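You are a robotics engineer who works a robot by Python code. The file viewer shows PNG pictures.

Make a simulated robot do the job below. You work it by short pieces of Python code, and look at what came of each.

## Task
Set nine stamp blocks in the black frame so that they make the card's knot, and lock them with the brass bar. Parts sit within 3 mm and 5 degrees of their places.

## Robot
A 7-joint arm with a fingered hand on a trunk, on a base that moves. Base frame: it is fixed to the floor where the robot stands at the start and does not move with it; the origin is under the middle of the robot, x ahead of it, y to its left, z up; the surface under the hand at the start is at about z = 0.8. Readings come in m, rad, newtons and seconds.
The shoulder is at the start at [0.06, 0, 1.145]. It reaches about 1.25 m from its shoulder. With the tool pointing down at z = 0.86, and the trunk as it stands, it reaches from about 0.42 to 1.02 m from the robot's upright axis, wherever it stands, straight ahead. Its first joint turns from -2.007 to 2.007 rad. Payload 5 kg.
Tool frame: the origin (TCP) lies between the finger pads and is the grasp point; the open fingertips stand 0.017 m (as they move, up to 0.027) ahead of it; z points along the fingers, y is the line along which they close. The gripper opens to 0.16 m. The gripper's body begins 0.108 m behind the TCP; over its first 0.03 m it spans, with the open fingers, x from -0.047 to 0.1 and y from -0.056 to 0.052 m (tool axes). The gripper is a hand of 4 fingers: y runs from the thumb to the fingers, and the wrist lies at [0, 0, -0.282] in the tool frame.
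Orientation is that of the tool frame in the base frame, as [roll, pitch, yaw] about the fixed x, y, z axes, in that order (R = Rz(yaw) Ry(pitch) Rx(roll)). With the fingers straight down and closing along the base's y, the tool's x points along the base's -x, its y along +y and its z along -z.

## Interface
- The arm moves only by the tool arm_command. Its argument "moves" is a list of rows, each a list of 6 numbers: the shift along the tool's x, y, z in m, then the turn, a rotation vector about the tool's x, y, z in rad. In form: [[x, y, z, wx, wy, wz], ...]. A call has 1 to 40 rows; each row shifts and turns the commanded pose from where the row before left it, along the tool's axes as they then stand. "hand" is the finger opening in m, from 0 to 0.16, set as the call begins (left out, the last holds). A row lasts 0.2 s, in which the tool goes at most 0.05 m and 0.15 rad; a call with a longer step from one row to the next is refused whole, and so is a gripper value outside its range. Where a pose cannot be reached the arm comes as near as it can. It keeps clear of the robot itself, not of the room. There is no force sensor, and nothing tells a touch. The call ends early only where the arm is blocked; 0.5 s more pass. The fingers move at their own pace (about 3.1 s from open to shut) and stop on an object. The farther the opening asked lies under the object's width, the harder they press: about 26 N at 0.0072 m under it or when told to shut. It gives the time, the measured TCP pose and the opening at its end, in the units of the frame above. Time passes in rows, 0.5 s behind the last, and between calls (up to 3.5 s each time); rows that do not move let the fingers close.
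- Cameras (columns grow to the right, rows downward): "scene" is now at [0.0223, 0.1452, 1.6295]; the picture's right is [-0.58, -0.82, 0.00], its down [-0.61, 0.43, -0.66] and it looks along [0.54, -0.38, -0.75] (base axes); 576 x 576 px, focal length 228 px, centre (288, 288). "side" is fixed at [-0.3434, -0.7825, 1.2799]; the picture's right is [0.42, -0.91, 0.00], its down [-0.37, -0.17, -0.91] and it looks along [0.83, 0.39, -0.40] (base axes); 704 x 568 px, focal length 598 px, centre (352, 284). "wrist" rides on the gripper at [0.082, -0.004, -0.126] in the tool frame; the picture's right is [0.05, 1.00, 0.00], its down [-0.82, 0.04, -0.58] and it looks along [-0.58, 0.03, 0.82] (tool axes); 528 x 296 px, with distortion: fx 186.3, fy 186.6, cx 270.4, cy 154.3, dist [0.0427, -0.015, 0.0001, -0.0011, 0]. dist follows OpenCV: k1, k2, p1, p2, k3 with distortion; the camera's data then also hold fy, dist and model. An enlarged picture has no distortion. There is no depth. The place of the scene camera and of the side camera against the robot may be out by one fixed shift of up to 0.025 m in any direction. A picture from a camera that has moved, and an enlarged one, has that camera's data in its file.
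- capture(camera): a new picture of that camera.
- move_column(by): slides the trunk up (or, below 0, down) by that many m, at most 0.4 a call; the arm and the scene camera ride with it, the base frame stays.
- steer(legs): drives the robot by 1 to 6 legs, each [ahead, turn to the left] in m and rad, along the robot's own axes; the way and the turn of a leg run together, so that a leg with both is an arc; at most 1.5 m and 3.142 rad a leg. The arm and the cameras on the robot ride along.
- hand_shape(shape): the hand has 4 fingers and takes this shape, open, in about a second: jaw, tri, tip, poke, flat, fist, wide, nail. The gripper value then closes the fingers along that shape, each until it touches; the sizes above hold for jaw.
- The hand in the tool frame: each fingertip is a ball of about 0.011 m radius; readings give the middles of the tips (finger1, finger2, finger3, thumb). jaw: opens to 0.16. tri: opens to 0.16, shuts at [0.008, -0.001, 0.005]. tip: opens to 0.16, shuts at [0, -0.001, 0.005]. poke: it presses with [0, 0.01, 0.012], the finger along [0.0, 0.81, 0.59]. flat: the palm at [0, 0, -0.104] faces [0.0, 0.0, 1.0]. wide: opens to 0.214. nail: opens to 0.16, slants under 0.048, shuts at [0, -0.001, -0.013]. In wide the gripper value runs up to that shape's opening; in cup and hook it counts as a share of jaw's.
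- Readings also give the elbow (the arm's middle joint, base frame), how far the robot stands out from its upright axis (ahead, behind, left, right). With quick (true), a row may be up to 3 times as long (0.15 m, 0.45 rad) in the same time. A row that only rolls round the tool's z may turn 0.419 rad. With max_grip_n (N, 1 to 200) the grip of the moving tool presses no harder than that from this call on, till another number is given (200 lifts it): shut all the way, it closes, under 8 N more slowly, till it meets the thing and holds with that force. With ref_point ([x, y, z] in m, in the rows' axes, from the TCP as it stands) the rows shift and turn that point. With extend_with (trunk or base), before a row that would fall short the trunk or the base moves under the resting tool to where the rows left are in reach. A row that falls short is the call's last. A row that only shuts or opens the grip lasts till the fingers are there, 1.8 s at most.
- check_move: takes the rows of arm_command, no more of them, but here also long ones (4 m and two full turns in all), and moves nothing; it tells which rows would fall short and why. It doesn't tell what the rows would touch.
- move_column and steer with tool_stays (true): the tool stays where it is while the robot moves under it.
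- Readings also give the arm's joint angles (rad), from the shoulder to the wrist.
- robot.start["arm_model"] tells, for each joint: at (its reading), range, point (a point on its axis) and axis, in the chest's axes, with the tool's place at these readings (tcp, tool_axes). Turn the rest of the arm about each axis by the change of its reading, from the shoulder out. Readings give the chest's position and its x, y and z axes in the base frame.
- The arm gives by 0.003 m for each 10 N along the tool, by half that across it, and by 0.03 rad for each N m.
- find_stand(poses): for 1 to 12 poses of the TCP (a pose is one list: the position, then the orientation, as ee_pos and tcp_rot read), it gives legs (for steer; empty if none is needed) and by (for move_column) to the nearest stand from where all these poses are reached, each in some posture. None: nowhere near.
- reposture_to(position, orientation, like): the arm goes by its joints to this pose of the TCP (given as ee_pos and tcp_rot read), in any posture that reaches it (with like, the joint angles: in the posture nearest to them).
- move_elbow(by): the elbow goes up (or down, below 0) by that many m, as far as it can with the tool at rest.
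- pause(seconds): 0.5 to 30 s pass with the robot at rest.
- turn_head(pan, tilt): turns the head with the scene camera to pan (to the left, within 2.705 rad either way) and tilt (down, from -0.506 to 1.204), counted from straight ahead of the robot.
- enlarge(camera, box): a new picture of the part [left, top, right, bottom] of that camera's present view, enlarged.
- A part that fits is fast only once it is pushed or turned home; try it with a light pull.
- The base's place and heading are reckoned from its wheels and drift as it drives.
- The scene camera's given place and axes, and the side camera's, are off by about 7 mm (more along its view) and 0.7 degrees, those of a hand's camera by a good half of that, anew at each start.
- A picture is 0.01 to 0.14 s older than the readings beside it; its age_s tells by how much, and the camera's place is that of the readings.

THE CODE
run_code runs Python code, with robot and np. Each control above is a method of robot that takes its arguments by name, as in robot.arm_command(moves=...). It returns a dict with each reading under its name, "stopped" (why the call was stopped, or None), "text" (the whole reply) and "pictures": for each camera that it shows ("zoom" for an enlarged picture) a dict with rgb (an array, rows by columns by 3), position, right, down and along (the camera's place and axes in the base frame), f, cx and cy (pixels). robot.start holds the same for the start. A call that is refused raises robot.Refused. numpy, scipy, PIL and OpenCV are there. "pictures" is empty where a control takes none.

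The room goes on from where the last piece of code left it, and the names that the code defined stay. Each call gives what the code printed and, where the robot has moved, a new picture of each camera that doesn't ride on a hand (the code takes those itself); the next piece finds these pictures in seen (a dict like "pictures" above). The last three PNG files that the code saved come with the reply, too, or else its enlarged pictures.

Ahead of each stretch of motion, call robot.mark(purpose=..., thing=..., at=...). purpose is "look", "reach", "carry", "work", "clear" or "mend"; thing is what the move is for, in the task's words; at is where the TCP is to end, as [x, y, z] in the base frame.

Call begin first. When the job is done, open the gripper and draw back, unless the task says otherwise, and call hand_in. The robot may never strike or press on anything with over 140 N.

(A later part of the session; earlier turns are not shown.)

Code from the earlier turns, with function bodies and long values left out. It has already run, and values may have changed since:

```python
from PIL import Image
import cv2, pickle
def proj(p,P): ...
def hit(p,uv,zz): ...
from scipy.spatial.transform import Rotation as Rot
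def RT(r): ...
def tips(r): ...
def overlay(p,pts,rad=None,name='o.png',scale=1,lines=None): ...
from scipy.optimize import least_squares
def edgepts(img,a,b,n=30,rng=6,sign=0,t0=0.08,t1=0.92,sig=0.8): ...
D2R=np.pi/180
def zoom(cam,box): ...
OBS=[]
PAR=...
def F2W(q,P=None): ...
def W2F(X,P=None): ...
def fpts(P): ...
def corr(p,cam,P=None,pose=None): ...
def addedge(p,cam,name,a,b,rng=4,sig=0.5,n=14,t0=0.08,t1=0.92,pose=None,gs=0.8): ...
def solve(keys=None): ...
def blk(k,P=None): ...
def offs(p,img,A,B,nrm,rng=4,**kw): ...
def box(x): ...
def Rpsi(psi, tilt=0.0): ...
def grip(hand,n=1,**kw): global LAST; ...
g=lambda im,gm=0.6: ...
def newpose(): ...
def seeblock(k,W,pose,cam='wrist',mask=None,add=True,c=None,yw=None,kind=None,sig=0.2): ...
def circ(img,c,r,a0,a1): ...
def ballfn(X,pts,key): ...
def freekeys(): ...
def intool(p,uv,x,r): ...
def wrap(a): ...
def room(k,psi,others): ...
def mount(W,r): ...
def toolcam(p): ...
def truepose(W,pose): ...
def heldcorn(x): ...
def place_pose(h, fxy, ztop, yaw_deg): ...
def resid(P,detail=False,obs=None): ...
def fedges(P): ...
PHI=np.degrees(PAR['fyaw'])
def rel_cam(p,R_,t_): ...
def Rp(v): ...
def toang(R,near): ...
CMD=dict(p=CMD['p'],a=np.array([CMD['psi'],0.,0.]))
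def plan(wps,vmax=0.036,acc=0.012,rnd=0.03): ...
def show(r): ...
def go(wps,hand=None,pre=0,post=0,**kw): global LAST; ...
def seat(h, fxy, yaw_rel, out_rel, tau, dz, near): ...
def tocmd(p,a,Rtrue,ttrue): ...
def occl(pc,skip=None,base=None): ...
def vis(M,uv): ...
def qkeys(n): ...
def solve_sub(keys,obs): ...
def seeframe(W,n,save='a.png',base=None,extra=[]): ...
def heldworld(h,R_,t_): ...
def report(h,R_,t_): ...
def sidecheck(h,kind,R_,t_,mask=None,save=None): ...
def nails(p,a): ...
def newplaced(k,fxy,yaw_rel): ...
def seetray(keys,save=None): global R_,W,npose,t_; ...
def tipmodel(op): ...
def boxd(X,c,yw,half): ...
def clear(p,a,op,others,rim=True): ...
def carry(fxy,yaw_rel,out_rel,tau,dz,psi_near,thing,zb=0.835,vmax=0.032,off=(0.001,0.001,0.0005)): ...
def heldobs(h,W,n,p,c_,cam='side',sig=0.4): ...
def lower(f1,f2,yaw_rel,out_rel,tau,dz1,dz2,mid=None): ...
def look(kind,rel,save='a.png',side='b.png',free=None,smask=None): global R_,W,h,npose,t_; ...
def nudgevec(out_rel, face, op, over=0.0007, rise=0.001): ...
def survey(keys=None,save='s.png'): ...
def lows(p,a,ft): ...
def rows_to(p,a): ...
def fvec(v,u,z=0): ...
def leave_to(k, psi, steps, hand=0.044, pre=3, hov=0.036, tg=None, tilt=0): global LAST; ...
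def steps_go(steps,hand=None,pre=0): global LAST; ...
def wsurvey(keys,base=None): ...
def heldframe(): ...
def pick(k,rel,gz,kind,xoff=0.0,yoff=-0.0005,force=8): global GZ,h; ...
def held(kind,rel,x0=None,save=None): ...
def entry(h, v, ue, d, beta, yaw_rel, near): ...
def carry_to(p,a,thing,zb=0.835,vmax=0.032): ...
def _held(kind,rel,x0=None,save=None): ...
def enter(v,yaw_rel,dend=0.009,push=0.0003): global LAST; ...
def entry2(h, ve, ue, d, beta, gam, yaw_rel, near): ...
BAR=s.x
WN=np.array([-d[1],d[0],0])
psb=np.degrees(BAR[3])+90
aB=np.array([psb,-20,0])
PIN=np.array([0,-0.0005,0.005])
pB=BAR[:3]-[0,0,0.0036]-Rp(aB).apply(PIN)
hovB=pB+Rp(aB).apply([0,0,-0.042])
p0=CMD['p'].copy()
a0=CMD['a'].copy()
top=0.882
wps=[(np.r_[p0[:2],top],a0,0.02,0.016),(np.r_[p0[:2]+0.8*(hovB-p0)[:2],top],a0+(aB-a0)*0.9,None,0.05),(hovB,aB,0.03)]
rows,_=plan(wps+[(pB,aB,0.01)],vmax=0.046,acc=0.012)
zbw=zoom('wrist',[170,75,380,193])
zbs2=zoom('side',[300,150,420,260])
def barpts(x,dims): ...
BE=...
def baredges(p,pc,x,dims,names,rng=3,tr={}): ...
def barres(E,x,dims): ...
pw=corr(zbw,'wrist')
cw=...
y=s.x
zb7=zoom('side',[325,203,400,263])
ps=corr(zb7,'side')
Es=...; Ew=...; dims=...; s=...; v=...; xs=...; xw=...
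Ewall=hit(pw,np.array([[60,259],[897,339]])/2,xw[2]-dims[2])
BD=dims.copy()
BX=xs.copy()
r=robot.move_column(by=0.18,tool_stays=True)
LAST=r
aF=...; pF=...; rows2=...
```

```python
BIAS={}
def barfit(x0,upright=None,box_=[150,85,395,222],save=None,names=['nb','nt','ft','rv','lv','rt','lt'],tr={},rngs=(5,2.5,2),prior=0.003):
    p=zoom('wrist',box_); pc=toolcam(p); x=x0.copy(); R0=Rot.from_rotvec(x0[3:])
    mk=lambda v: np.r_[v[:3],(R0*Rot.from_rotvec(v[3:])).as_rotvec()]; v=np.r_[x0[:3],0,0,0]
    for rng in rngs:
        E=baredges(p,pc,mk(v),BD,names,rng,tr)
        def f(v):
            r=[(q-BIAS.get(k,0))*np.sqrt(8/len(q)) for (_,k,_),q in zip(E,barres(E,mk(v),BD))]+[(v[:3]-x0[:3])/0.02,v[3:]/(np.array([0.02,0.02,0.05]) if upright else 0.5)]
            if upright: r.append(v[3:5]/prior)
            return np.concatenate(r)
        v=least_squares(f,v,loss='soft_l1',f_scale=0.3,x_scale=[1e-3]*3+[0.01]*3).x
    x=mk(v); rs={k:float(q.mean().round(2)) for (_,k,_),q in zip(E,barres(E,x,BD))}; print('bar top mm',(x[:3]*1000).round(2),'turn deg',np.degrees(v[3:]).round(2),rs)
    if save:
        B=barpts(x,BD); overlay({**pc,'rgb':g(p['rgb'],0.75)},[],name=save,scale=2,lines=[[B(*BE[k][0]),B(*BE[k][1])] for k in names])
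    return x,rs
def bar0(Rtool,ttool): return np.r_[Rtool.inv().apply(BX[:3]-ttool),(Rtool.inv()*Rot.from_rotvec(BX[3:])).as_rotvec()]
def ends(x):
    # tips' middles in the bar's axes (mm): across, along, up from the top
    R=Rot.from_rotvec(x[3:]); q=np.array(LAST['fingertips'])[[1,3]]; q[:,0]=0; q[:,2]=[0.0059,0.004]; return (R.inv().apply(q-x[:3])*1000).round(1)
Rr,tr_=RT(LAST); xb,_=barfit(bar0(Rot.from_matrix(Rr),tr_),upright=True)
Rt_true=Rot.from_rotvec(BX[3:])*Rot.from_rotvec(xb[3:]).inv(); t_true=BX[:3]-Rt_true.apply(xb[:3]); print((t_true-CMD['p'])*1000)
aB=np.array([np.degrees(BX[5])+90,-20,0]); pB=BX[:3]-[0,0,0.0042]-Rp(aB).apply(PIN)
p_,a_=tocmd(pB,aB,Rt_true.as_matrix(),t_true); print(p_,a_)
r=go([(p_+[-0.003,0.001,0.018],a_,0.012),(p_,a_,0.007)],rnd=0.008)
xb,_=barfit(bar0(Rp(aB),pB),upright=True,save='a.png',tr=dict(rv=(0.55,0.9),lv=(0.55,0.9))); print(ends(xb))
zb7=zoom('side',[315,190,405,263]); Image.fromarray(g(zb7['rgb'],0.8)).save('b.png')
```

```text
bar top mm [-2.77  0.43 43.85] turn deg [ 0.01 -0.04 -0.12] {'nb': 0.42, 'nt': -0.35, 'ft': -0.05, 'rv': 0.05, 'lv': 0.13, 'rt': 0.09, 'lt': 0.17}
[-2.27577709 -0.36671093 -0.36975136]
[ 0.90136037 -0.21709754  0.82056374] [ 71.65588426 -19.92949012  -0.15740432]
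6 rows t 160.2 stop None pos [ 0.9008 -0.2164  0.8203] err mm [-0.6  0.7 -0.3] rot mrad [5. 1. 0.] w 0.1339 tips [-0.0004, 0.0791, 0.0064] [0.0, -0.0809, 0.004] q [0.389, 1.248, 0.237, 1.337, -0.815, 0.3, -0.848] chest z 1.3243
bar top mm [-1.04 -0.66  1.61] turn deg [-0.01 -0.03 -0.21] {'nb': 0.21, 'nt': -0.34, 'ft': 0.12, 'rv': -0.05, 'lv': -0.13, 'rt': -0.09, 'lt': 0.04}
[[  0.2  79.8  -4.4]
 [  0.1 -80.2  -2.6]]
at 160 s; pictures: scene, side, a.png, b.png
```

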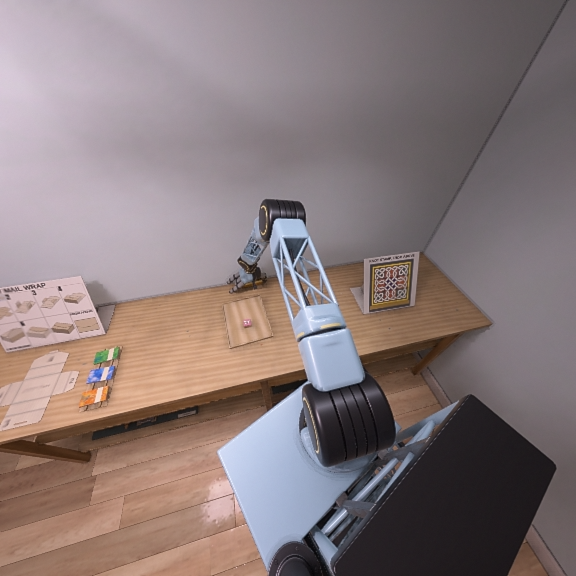

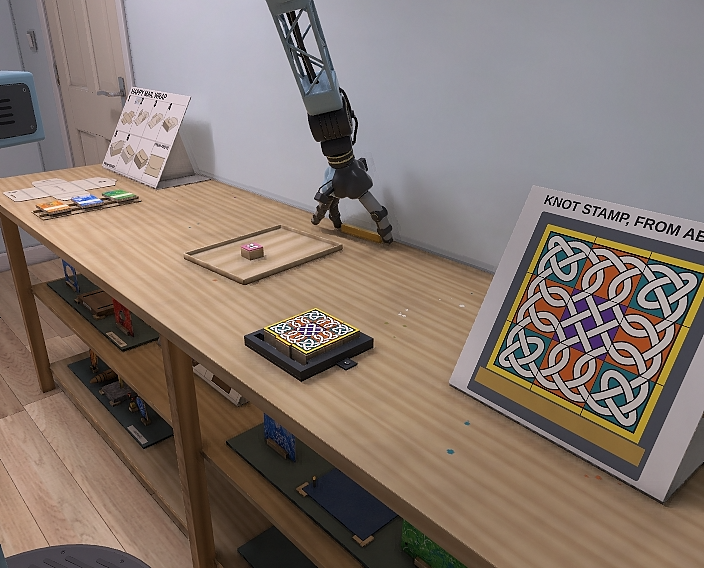

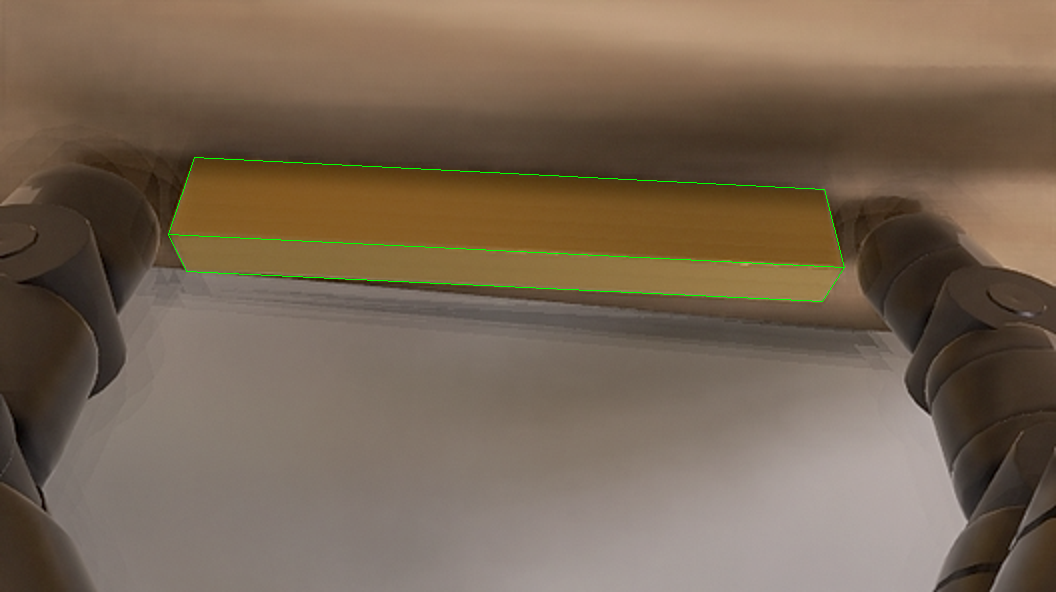

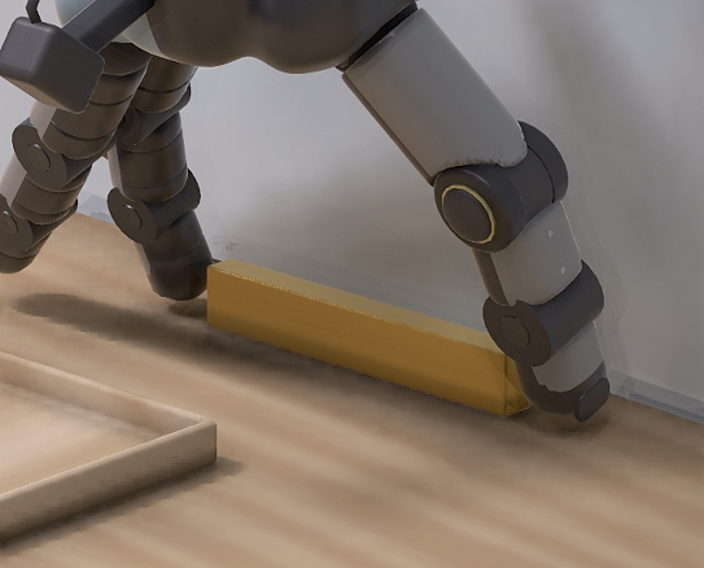

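```python
xb_table=xb.copy()
r=grip(0.0,max_grip_n=12); print(r['fingertips'])
TRH=dict(rv=(0.65,0.93),lv=(0.65,0.93))
xb,rs=barfit(xb_table,upright=True,save='a.png',tr=TRH,prior=0.01); print(ends(xb))
zb7=zoom('side',[305,185,405,266]); Image.fromarray(g(zb7['rgb'],0.8)).save('b.png')
print(tips(r).round(4))
```

```text
t 161.7 stop None pos [ 0.9008 -0.2164  0.8205] err mm [-0.6  0.7 -0.1] rot mrad [ 7. -0.  1.] w 0.1197 tips [-0.0002, 0.0698, 0.0069] [-0.0005, -0.0741, 0.0043] q [0.389, 1.248, 0.236, 1.337, -0.815, 0.298, -0.848] chest z 1.3243
[[0.0305, 0.112, -0.0054], [-0.0002, 0.0698, 0.0069], [-0.0299, 0.1133, -0.0048], [-0.0005, -0.0741, 0.0043]]
bar top mm [-0.8  -1.3   2.01] turn deg [ 0.12 -0.47  0.19] {'nb': 0.23, 'nt': -0.53, 'ft': 0.31, 'rv': -0.01, 'lv': 0.47, 'lt': 0.56}
[[  0.5  71.1  -4.1]
 [ -0.1 -72.8  -2. ]]
[[ 0.9074 -0.1005  0.8148]
 [ 0.9253 -0.151   0.8138]
 [ 0.9619 -0.1173  0.8348]
 [ 0.8791 -0.2873  0.8169]]
at 162 s; pictures: scene, side, a.png, b.png
```

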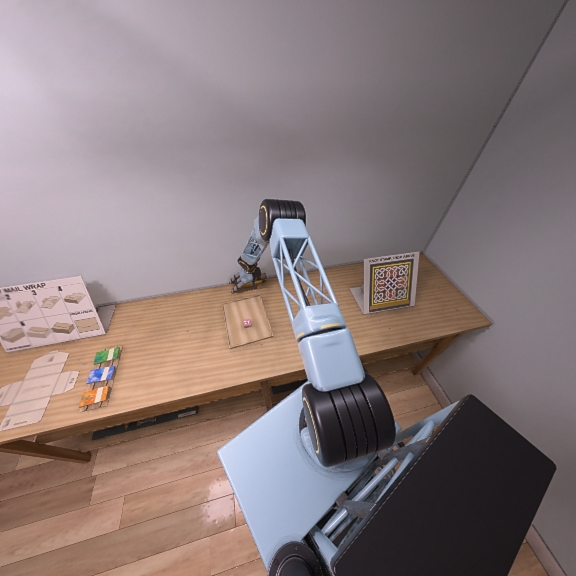

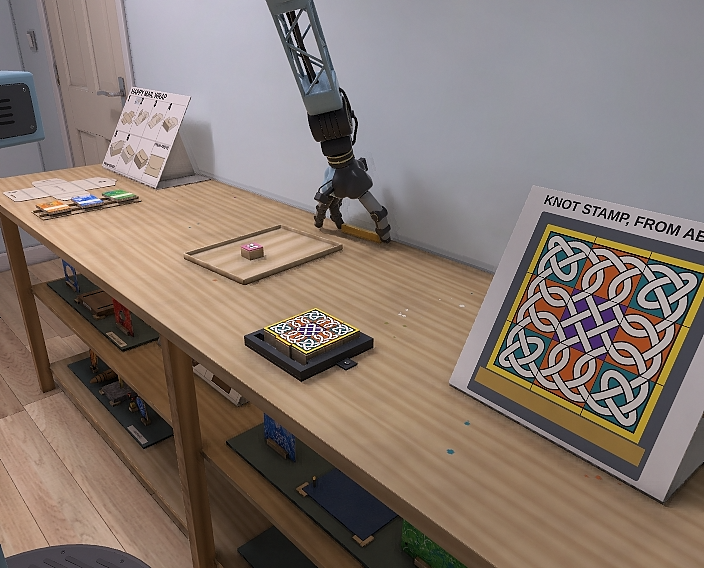

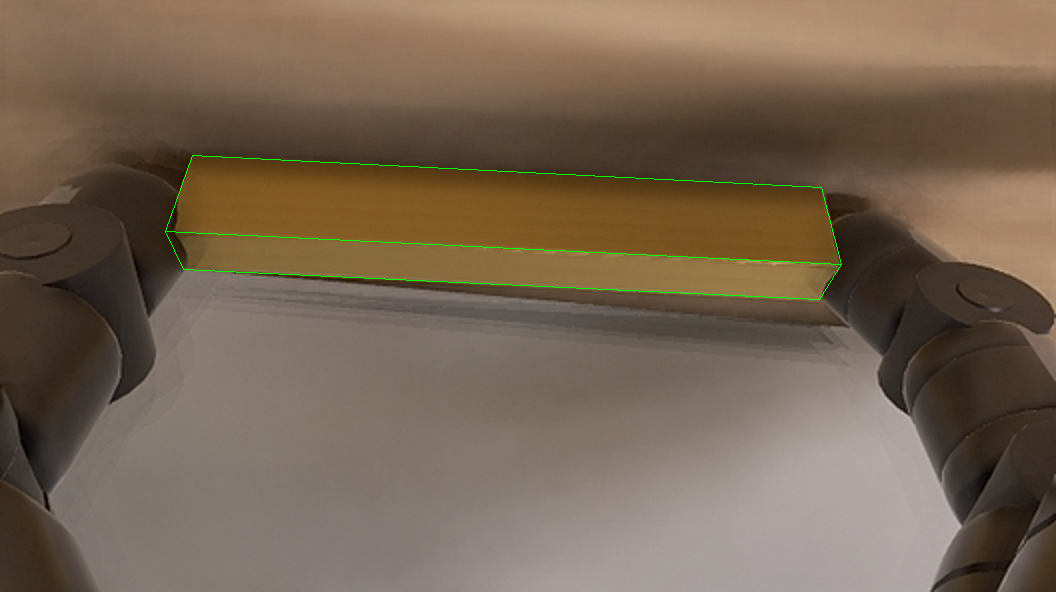

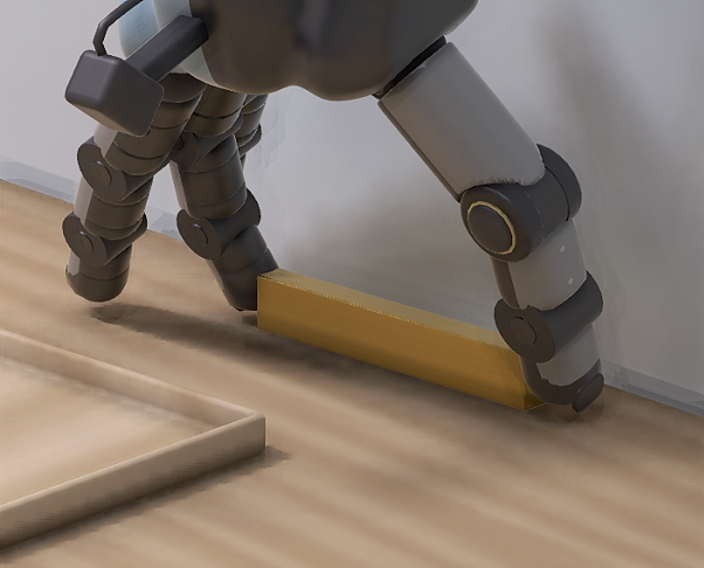

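```python
xb_grip=xb.copy()
robot.mark(purpose='carry',thing='brass bar',at=[float(x) for x in F2W([-0.0607,0,0.017])])
p0=CMD['p'].copy(); dirn=(F2W([-0.07,0,0])-p0); dirn[2]=0; dirn/=np.linalg.norm(dirn)
r=go([(p0+[0,0,0.008],CMD['a'],0.006),(p0+[0,0,0.016]+dirn*0.025,CMD['a'],0.015)],rnd=0.006); print(r['fingertips'])
xb,rs=barfit(xb_grip,save='a.png',tr=TRH,upright=True,prior=0.03); print(ends(xb))
```

```text
4 rows t 163.0 stop None pos [ 0.8759 -0.222   0.8367] err mm [-1.   0.1  0.1] rot mrad [ 7. -0.  1.] w 0.1264 tips [-0.0002, 0.0698, 0.0069] [-0.0005, -0.0741, 0.0043] q [0.393, 1.189, 0.206, 1.431, -0.822, 0.253, -0.826] chest z 1.3243
[[0.0296, 0.0956, 0.0043], [-0.0002, 0.0698, 0.0069], [-0.0304, 0.0977, 0.0045], [-0.0005, -0.0741, 0.0043]]
bar top mm [-1.26 -1.58  2.04] turn deg [-0.23  1.18  0.13] {'nb': 0.27, 'nt': 0.2, 'ft': 0.21, 'rv': -0.68, 'lv': 0.46, 'rt': -1.86, 'lt': 0.74}
[[  0.3  71.4  -3.9]
 [ -0.6 -72.5  -2.4]]
at 163 s; pictures: scene, side, a.png
```

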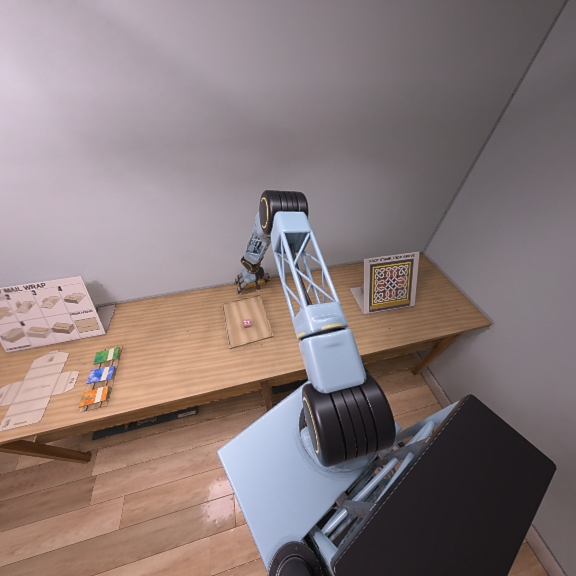

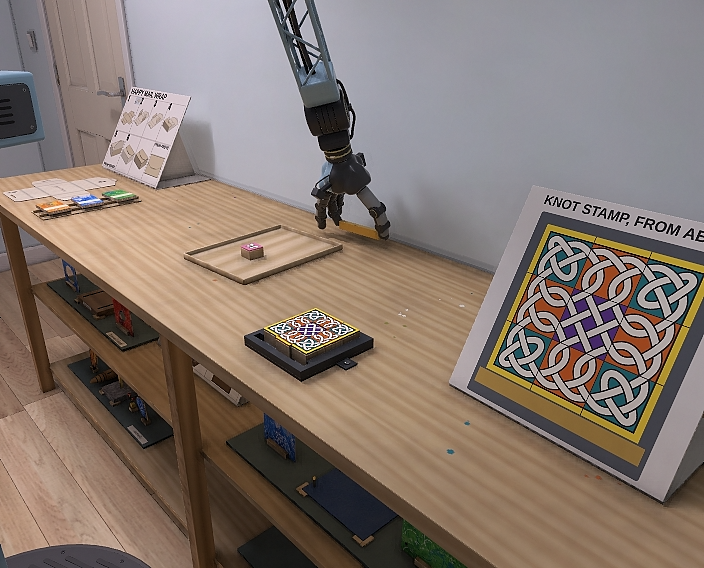

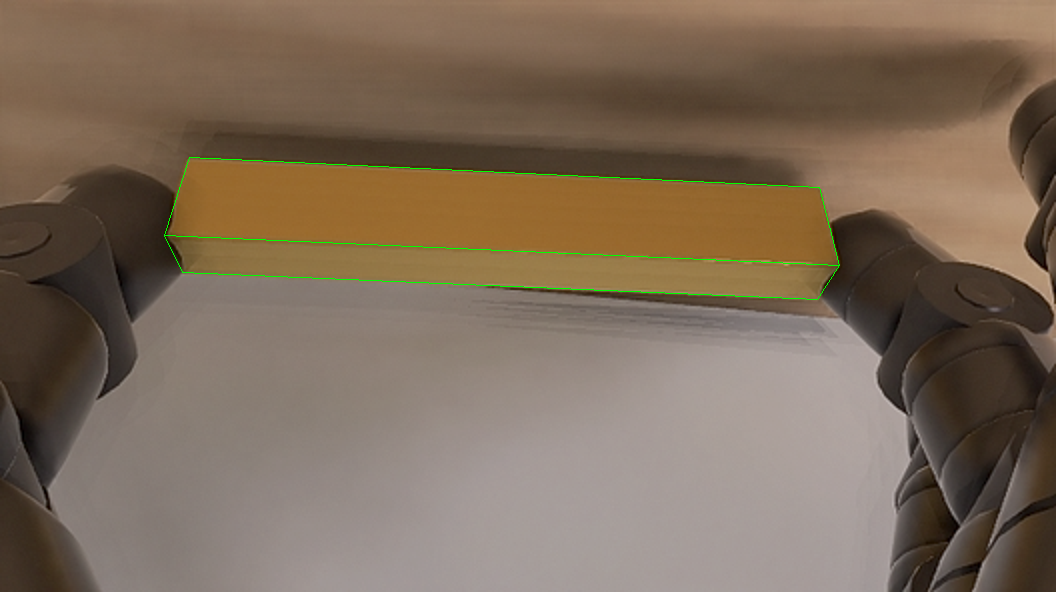

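```python
TW,TL,TH=0.0119,0.1248,0.01955   # true box; TH from the fitted top to the true bottom
def barseat(xb,ve,ue,d,beta,gam,yaw=0.0):
    L=fvec(0,1); F=fvec(1,0)
    Rb=Rot.from_rotvec(np.cross(L,[0,0,1])*beta*D2R+np.cross(F,[0,0,1])*gam*D2R)*Rot.from_euler('z',PAR['fyaw']+yaw*D2R)
    T=F2W([ve,ue,-d])+Rb.apply([TW/2,TL/2,TH]); Rtool=Rb*Rot.from_rotvec(xb[3:]).inv(); return T-Rtool.apply(xb[:3]),toang(Rtool,68)
SN,SR=-0.0671,-0.0627
p_,a_=barseat(xb,-0.0725,SR+0.0016,-0.0048,1.2,9); print(p_,a_)
p0=CMD['p'].copy(); a0=CMD['a'].copy(); p_=p_+[0.001,0,0]; L_=lambda s,z_:(np.r_[p0[:2]+s*(p_-p0)[:2],z_],a0+s*(a_-a0))
wps=[(*L_(0.08,0.847),0.02,0.02),(*L_(0.68,0.859),None,0.03),(*L_(1.0,0.8595),0.028,0.008),(p_,a_,0.009)]
rows,Z=plan(wps,vmax=0.03,acc=0.007); print(len(rows),robot.check_move(moves=rows)['text'])
B=barpts(xb,BD); Cb=np.array([B(i,j,1) for i in(-1,1) for j in(-1,1)])
for z_ in Z[-9:]: q=W2F(z_[:3]+Rp(z_[3:]).apply(Cb)); print((q[:,0].max()*1000).round(1),((q[:,2].min()+PAR['fd'])*1000).round(1),end=' | ')
```

```text
[ 0.32249549 -0.33214159  0.8445015 ] [ 66.90508944 -29.67711436  -1.5316856 ]
24 every row is in reach
fingertips at the last pose, as now bent (base frame): [[0.337, -0.233, 0.829], [0.352, -0.269, 0.84], [0.385, -0.252, 0.858], [0.296, -0.401, 0.84]]
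67.1 32.0 | 44.1 32.0 | 21.1 32.0 | -1.9 32.0 | -24.8 32.0 | -44.2 32.0 | -57.8 30.7 | -60.0 21.4 | -60.0 17.0 |
at 163 s; pictures: scene, side
```

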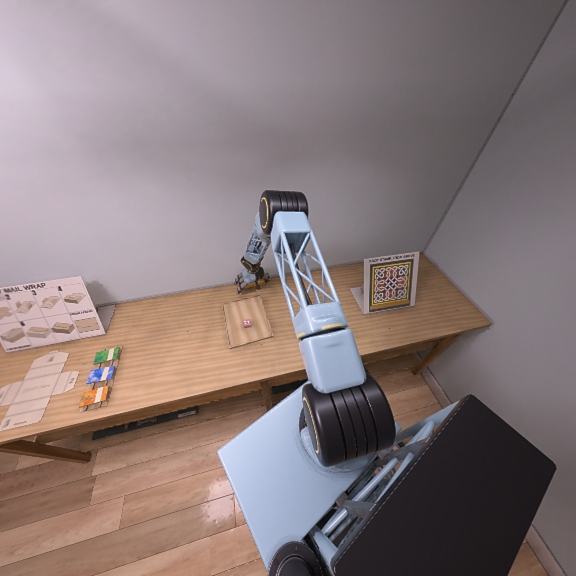

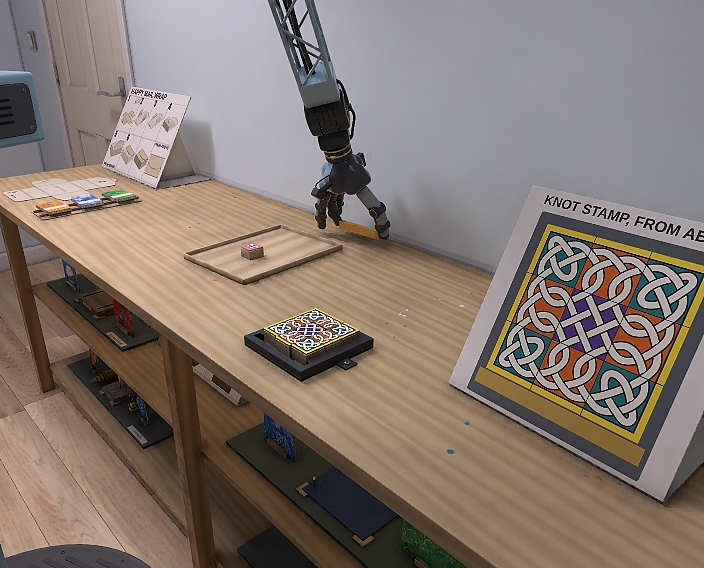

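```python
pH,aH=barseat(xb,-0.0745,SR+0.0016,-0.0052,1.2,9)
print(pH,aH,W2F(pH))
wps2=[wps[0],wps[1],(np.r_[pH[:2],0.8595],aH,0.028,0.008),(pH,aH,0.009)]
robot.mark(purpose='carry',thing='brass bar',at=[float(x) for x in pH])
r=go(wps2,vmax=0.03,acc=0.007,post=1)
W=robot.capture(camera='wrist')['pictures']['wrist']
Image.fromarray(g(W['rgb'],0.75)).resize((1056,592),Image.BICUBIC).save('w.png')
xb1,rs=barfit(xb,upright=True,prior=0.03,tr=TRH,save='b.png')
```

```text
[ 0.32064569 -0.33138117  0.8449015 ] [ 66.90508944 -29.67711436  -1.5316856 ] [-0.07388315  0.00241728  0.02792043]
25 rows t 168.1 stop None pos [ 0.3193 -0.3315  0.8449] err mm [-1.3 -0.1 -0. ] rot mrad [-1.  5. -0.] w 0.1264 tips [-0.0002, 0.0698, 0.0069] [-0.0005, -0.0741, 0.0043] q [0.456, 1.258, -0.592, 2.492, -0.67, -1.25, -1.236] chest z 1.3243
bar top mm [-0.91 -1.6   2.1 ] turn deg [-0.22  0.27 -0.16] {'nb': 0.25, 'nt': -0.0, 'ft': 0.25, 'rv': -0.31, 'lv': 0.46, 'rt': -1.83, 'lt': 0.83}
at 168 s; pictures: scene, side, w.png, b.png
```

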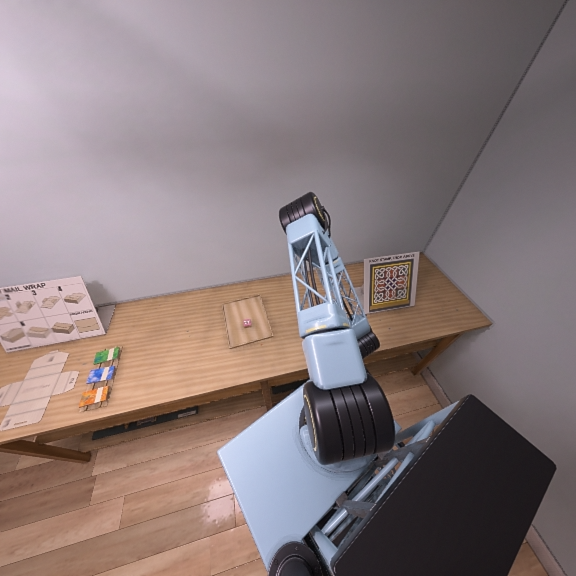

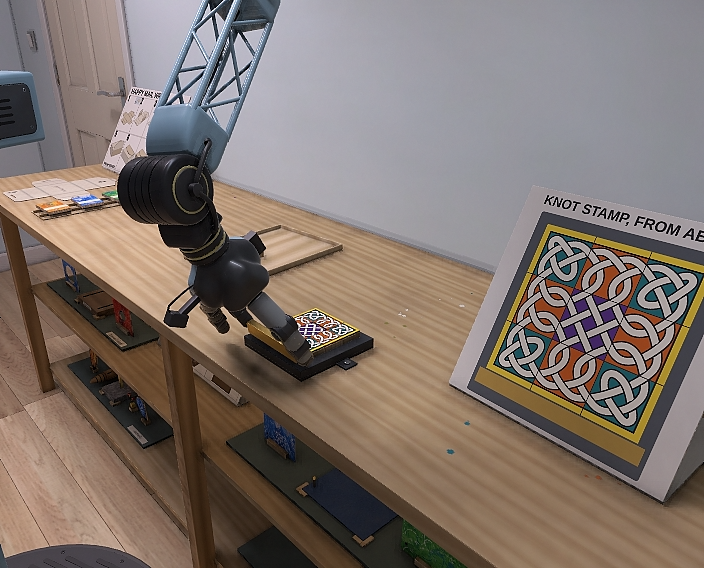

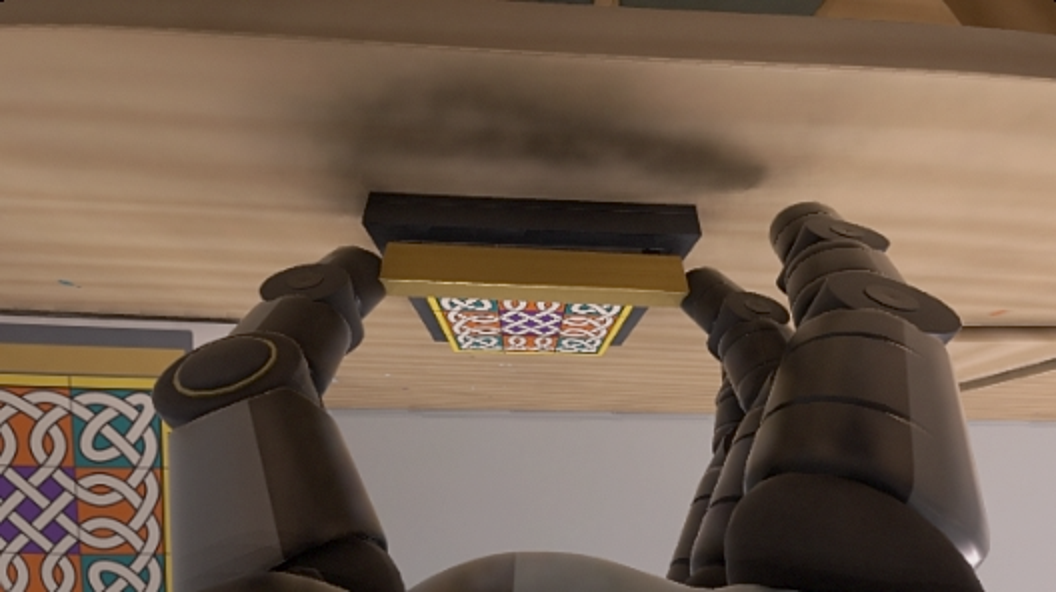

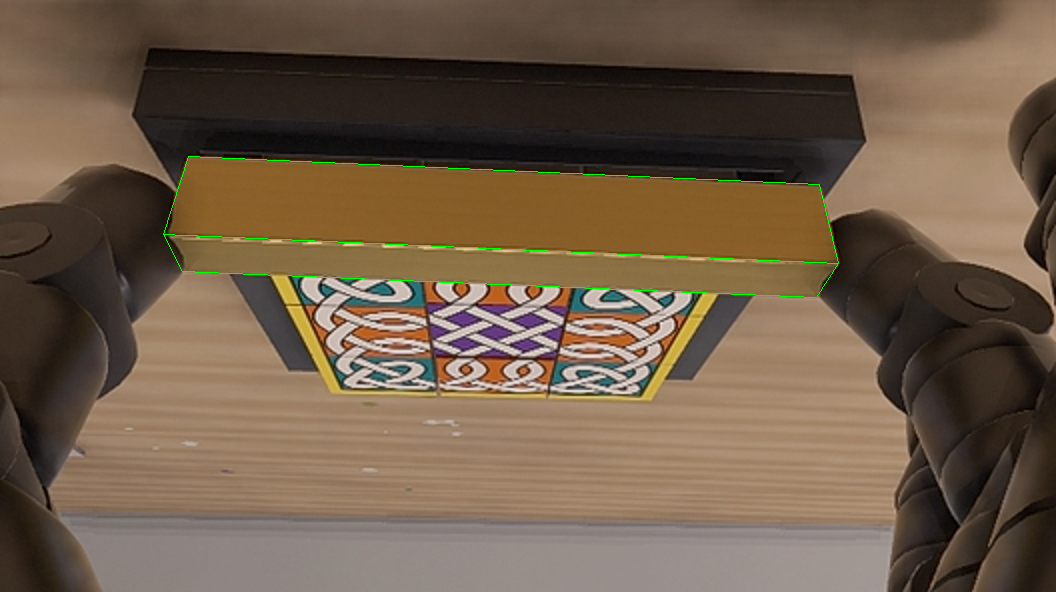

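```python
print({k:round(v,5) for k,v in PAR.items() if not k.startswith('q') and len(k)<6 and not k[0].isupper()})
print(SR,SN,TW,TL,TH,BD,BIAS,BE)
p=zoom('side',[225,285,385,390]); Image.fromarray(g(p['rgb'],0.7)).resize((1280,840),Image.BICUBIC).save('s.png')
p=zoom('wrist',[175,88,263,138]); Image.fromarray(g(p['rgb'],0.5)).resize((1056,592),Image.BICUBIC).save('a.png')
p=zoom('wrist',[272,92,360,142]); Image.fromarray(g(p['rgb'],0.5)).resize((1056,592),Image.BICUBIC).save('b.png')
```

```text
{'fx': np.float64(0.38806), 'fy': np.float64(-0.36171), 'fyaw': np.float64(-0.39002), 'fz': np.float64(0.81698), 'hw': np.float64(0.05464), 'hl': np.float64(0.05448), 'nl': np.float64(0.01275), 'nw': np.float64(0.00786), 'ow': np.float64(0.07241), 'of': np.float64(0.06631), 'on': np.float64(0.07874), 'fd': np.float64(0.01196), 'bs': np.float64(0.03556), 'bz': np.float64(0.82786), 'side0': np.float64(-0.00803), 'side1': np.float64(0.00569), 'side2': np.float64(0.00951), 'side3': np.float64(0.00429), 'side4': np.float64(-0.00037), 'side5': np.float64(-0.00088), 'rf': 0.011, 'rt': 0.013}
-0.0627 -0.0671 0.0119 0.1248 0.01955 [0.01152849 0.12456366 0.01933366] {} {'nb': ((-1, -1, 1), (-1, 1, 1)), 'nt': ((-1, -1, 0), (-1, 1, 0)), 'ft': ((1, -1, 0), (1, 1, 0)), 'rv': ((-1, -1, 0), (-1, -1, 1)), 'lv': ((-1, 1, 0), (-1, 1, 1)), 'rt': ((-1, -1, 0), (1, -1, 0)), 'lt': ((-1, 1, 0), (1, 1, 0)), 'frv': ((1, -1, 0), (1, -1, 1)), 'rb': ((-1, -1, 1), (1, -1, 1))}
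at 168 s; pictures: s.png, a.png, b.png
```

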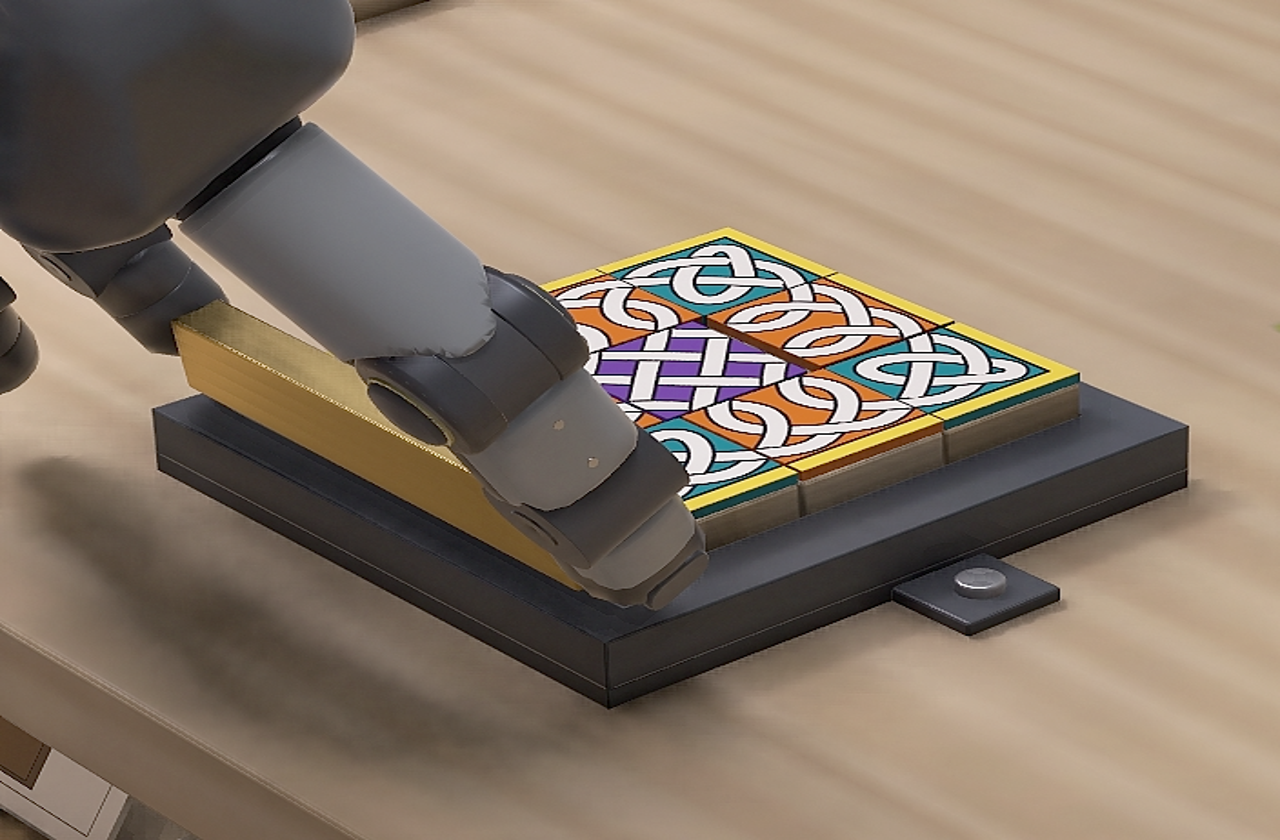

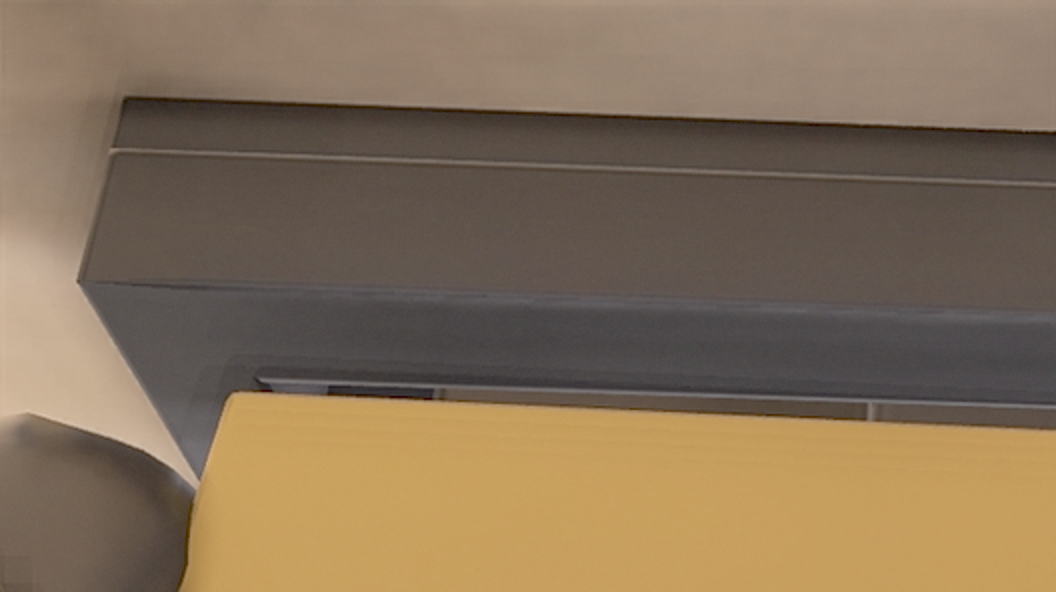

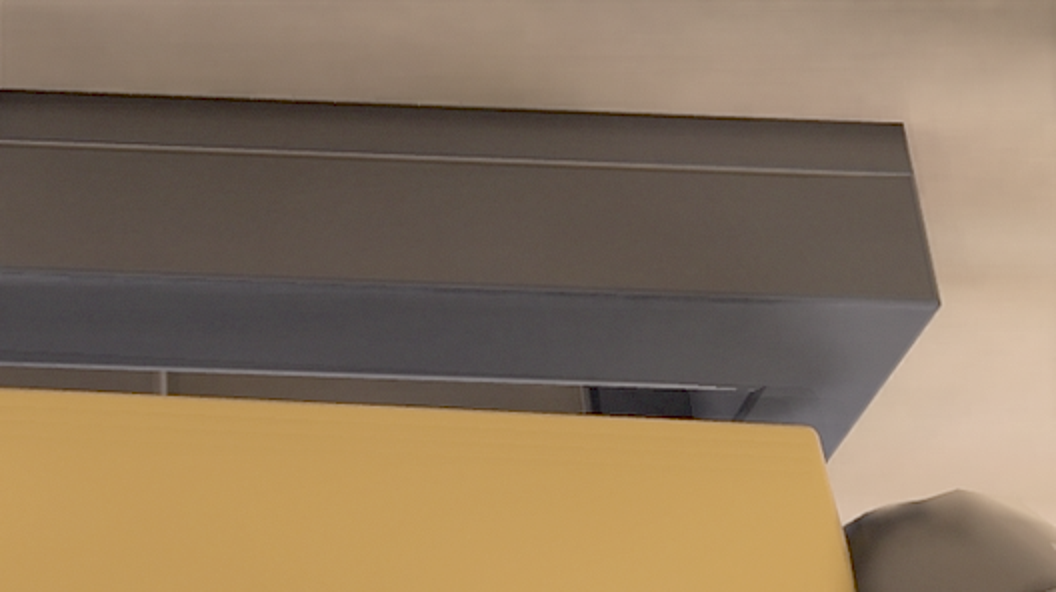

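```python
def barmask(W,x):
    M=np.zeros(W['rgb'].shape[:2],'u1')
    B=barpts(x,BD); uv=proj(toolcam(W),np.array([B(i,j,k) for i in(-1,1) for j in(-1,1) for k in(0,1)]))
    cv2.fillConvexPoly(M,cv2.convexHull(np.round(uv).astype('i4')),1)
    for poly in ([[192,128],[180,121],[162,122],[128,138],[70,185],[70,296],[205,296],[165,200],[183,170],[194,148]],[[341,136],[350,131],[365,135],[385,145],[384,110],[400,98],[445,115],[500,200],[500,296],[330,296],[356,190],[340,152]]):
        cv2.fillPoly(M,[np.array(poly,'i4')],1)
    return cv2.dilate(M,np.ones((3,3),'u1'))
def barinframe(x,R_,t_,verbose=True):
    B=barpts(x,[TW,TL,TH]); out={}
    for nm,(i,j,k) in dict(nR=(-1,-1,1),nL=(-1,1,1),fR=(1,-1,1),fL=(1,1,1),tnR=(-1,-1,0),tnL=(-1,1,0)).items():
        out[nm]=W2F(R_@B(i,j,k)+t_)
    if verbose: print({k:(v*1000).round(2).tolist() for k,v in out.items()})
    return out
def barsurvey(x0,blocks=('A3','D3','F3'),save=True,**kw):
    W=robot.capture(camera='wrist')['pictures']['wrist']; n=newpose()
    x,rs=barfit(x0,upright=True,prior=0.03,tr=TRH,save='b.png' if save else None,**kw)
    ex=[]
    for k in blocks:
        p,cc,e=seeblock(k,W,n); print(k,'e',np.round(e,3),'zoom',round(p['f']/W['f'],1)); ex.append(OBS[-1])
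    obs=seeframe(W,n,save='a.png' if save else None,base=barmask(W,x),extra=ex)
    R_,t_=truepose(W,n); resid(PAR,detail=True,obs=ex)
    return W,n,x,R_,t_,barinframe(x,R_,t_)
W,npose,xb1,R_,t_,C=barsurvey(xb1,blocks=('A3','D3','F3','H3','B3'))
```

```text
bar top mm [-1.09 -1.3   2.4 ] turn deg [-0.19  0.24 -0.27] {'nb': 0.28, 'nt': -0.04, 'ft': 0.36, 'rv': -0.9, 'lv': 0.46, 'rt': -1.23, 'lt': 0.8}
A3 e 12.492 zoom 5.9
D3 e 11.948 zoom 6.0
F3 e 8.815 zoom 5.9
H3 e 5.348 zoom 6.0
B3 e 5.734 zoom 5.9
zoom 2.9 oN:20/0.06 oL:21/0.07 oR:22/0.35 q [np.float64(0.8), np.float64(-0.7), np.float64(-0.1), np.float64(-1.9), np.float64(3.0), np.float64(1.4)]
wrist blk A3 38 0.12 0.11
wrist blk D3 38 0.18 -0.06
wrist blk F3 38 0.07 -0.02
wrist blk H3 38 0.1 -0.06
wrist blk B3 38 0.12 0.06
{'nR': [-75.44, -61.29, 6.34], 'nL': [-74.83, 63.5, 7.74], 'fR': [-63.66, -61.37, 8.02], 'fL': [-63.05, 63.42, 9.42], 'tnR': [-78.21, -61.5, 25.69], 'tnL': [-77.6, 63.29, 27.09]}
at 168 s; pictures: b.png, a.png
```

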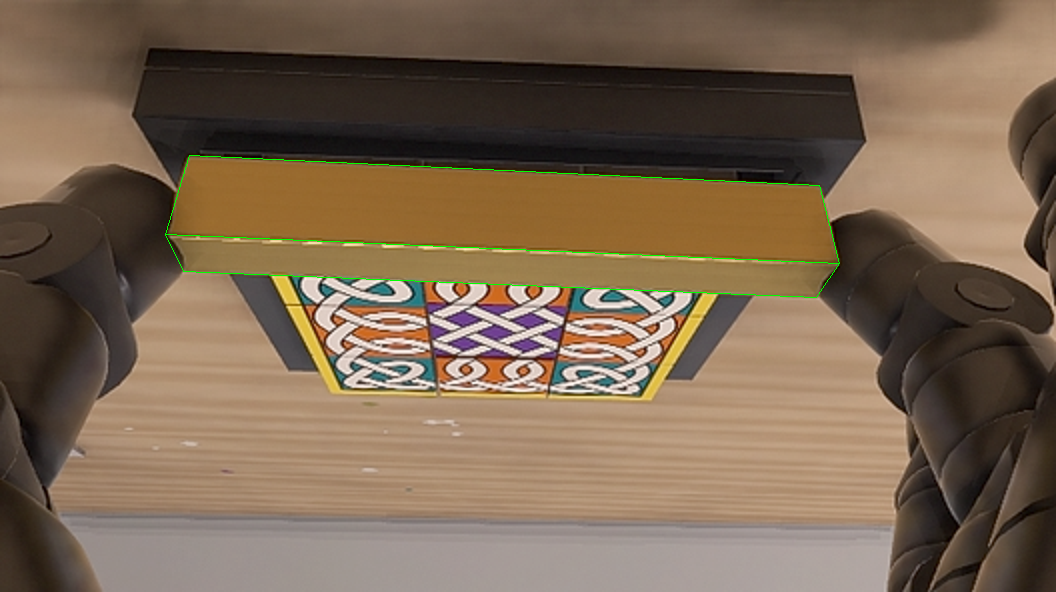

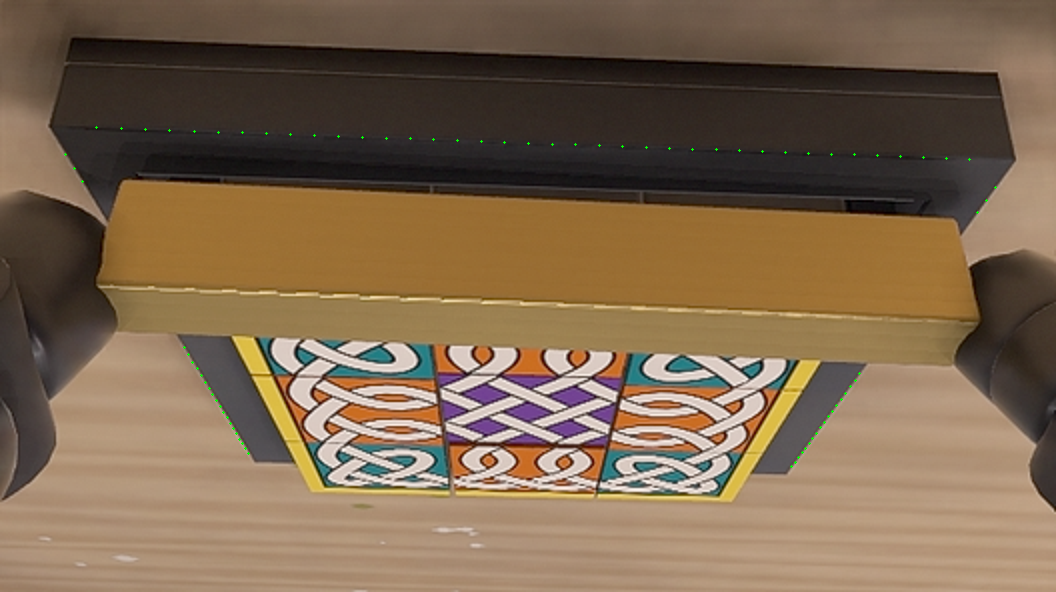

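```python
def toworld(x,R_,t_): return np.r_[R_@x[:3]+t_,(Rot.from_matrix(R_)*Rot.from_rotvec(x[3:])).as_rotvec()]
def totool(X,R_,t_): return np.r_[R_.T@(X[:3]-t_),(Rot.from_matrix(R_).inv()*Rot.from_rotvec(X[3:])).as_rotvec()]
X=toworld(xb1,R_,t_)
ps=zoom('side',[228,300,338,389]); pcs=corr(ps,'side')
B=barpts(X,BD)
overlay({**pcs,'rgb':g(ps['rgb'],0.7)},[],name='s.png',scale=2,lines=[[B(*BE[k][0]),B(*BE[k][1])] for k in ['nb','nt','ft','lv','lt']]+[F2W(fedges(PAR)[k]) for k in ('oN','oR','oL','iN')])
TRS={'nb':(0.15,0.95),'nt':(0.42,0.95),'ft':(0.65,0.95),'lv':(0.15,0.85),'lt':(0.2,0.8)}
Es=baredges(ps,pcs,X,BD,list(TRS),5,TRS)
print([(k,q.round(1)) for (_,k,_),q in zip(Es,barres(Es,X,BD))], 'px/mm',ps['f']/np.linalg.norm(X[:3]-pcs['position'])/1000)
```

```text
[('nb', array([-0.8, -0.8, -0.8, -0.8, -0.7, -0.8, -0.8, -0.7, -0.7, -0.7, -0.6,
       -0.6, -0.6, -0.7, -0.7, -0.8, -0.8, -0.9, -0.5, -0.4])), ('nt', array([-1.3, -1.3, -1.3, -1.3, -1.4, -1.3, -1.4, -1.3, -1.3, -1.3, -1.5,
       -1.1, -1. , -0.9, -0.8, -0.8,  1.7, -3. , -3. , -3.1])), ('ft', array([-4.1, -1.4, -1.4, -1.7, -0. ,  1.3,  2.4,  3.7, -1. , -0.9, -0.9,
       -1.1, -1. , -1. , -1. , -1. , -0.9, -1. , -1.1, -1. ])), ('lv', array([3. , 2.9, 2.9, 2.9, 2.6, 2.5, 2.4, 2.3])), ('lt', array([-1.1, -0.8, -0.4, -0.4, -0.7, -1. , -1.5, -2. ]))] px/mm 4.228474630945625
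at 168 s; pictures: s.png
```

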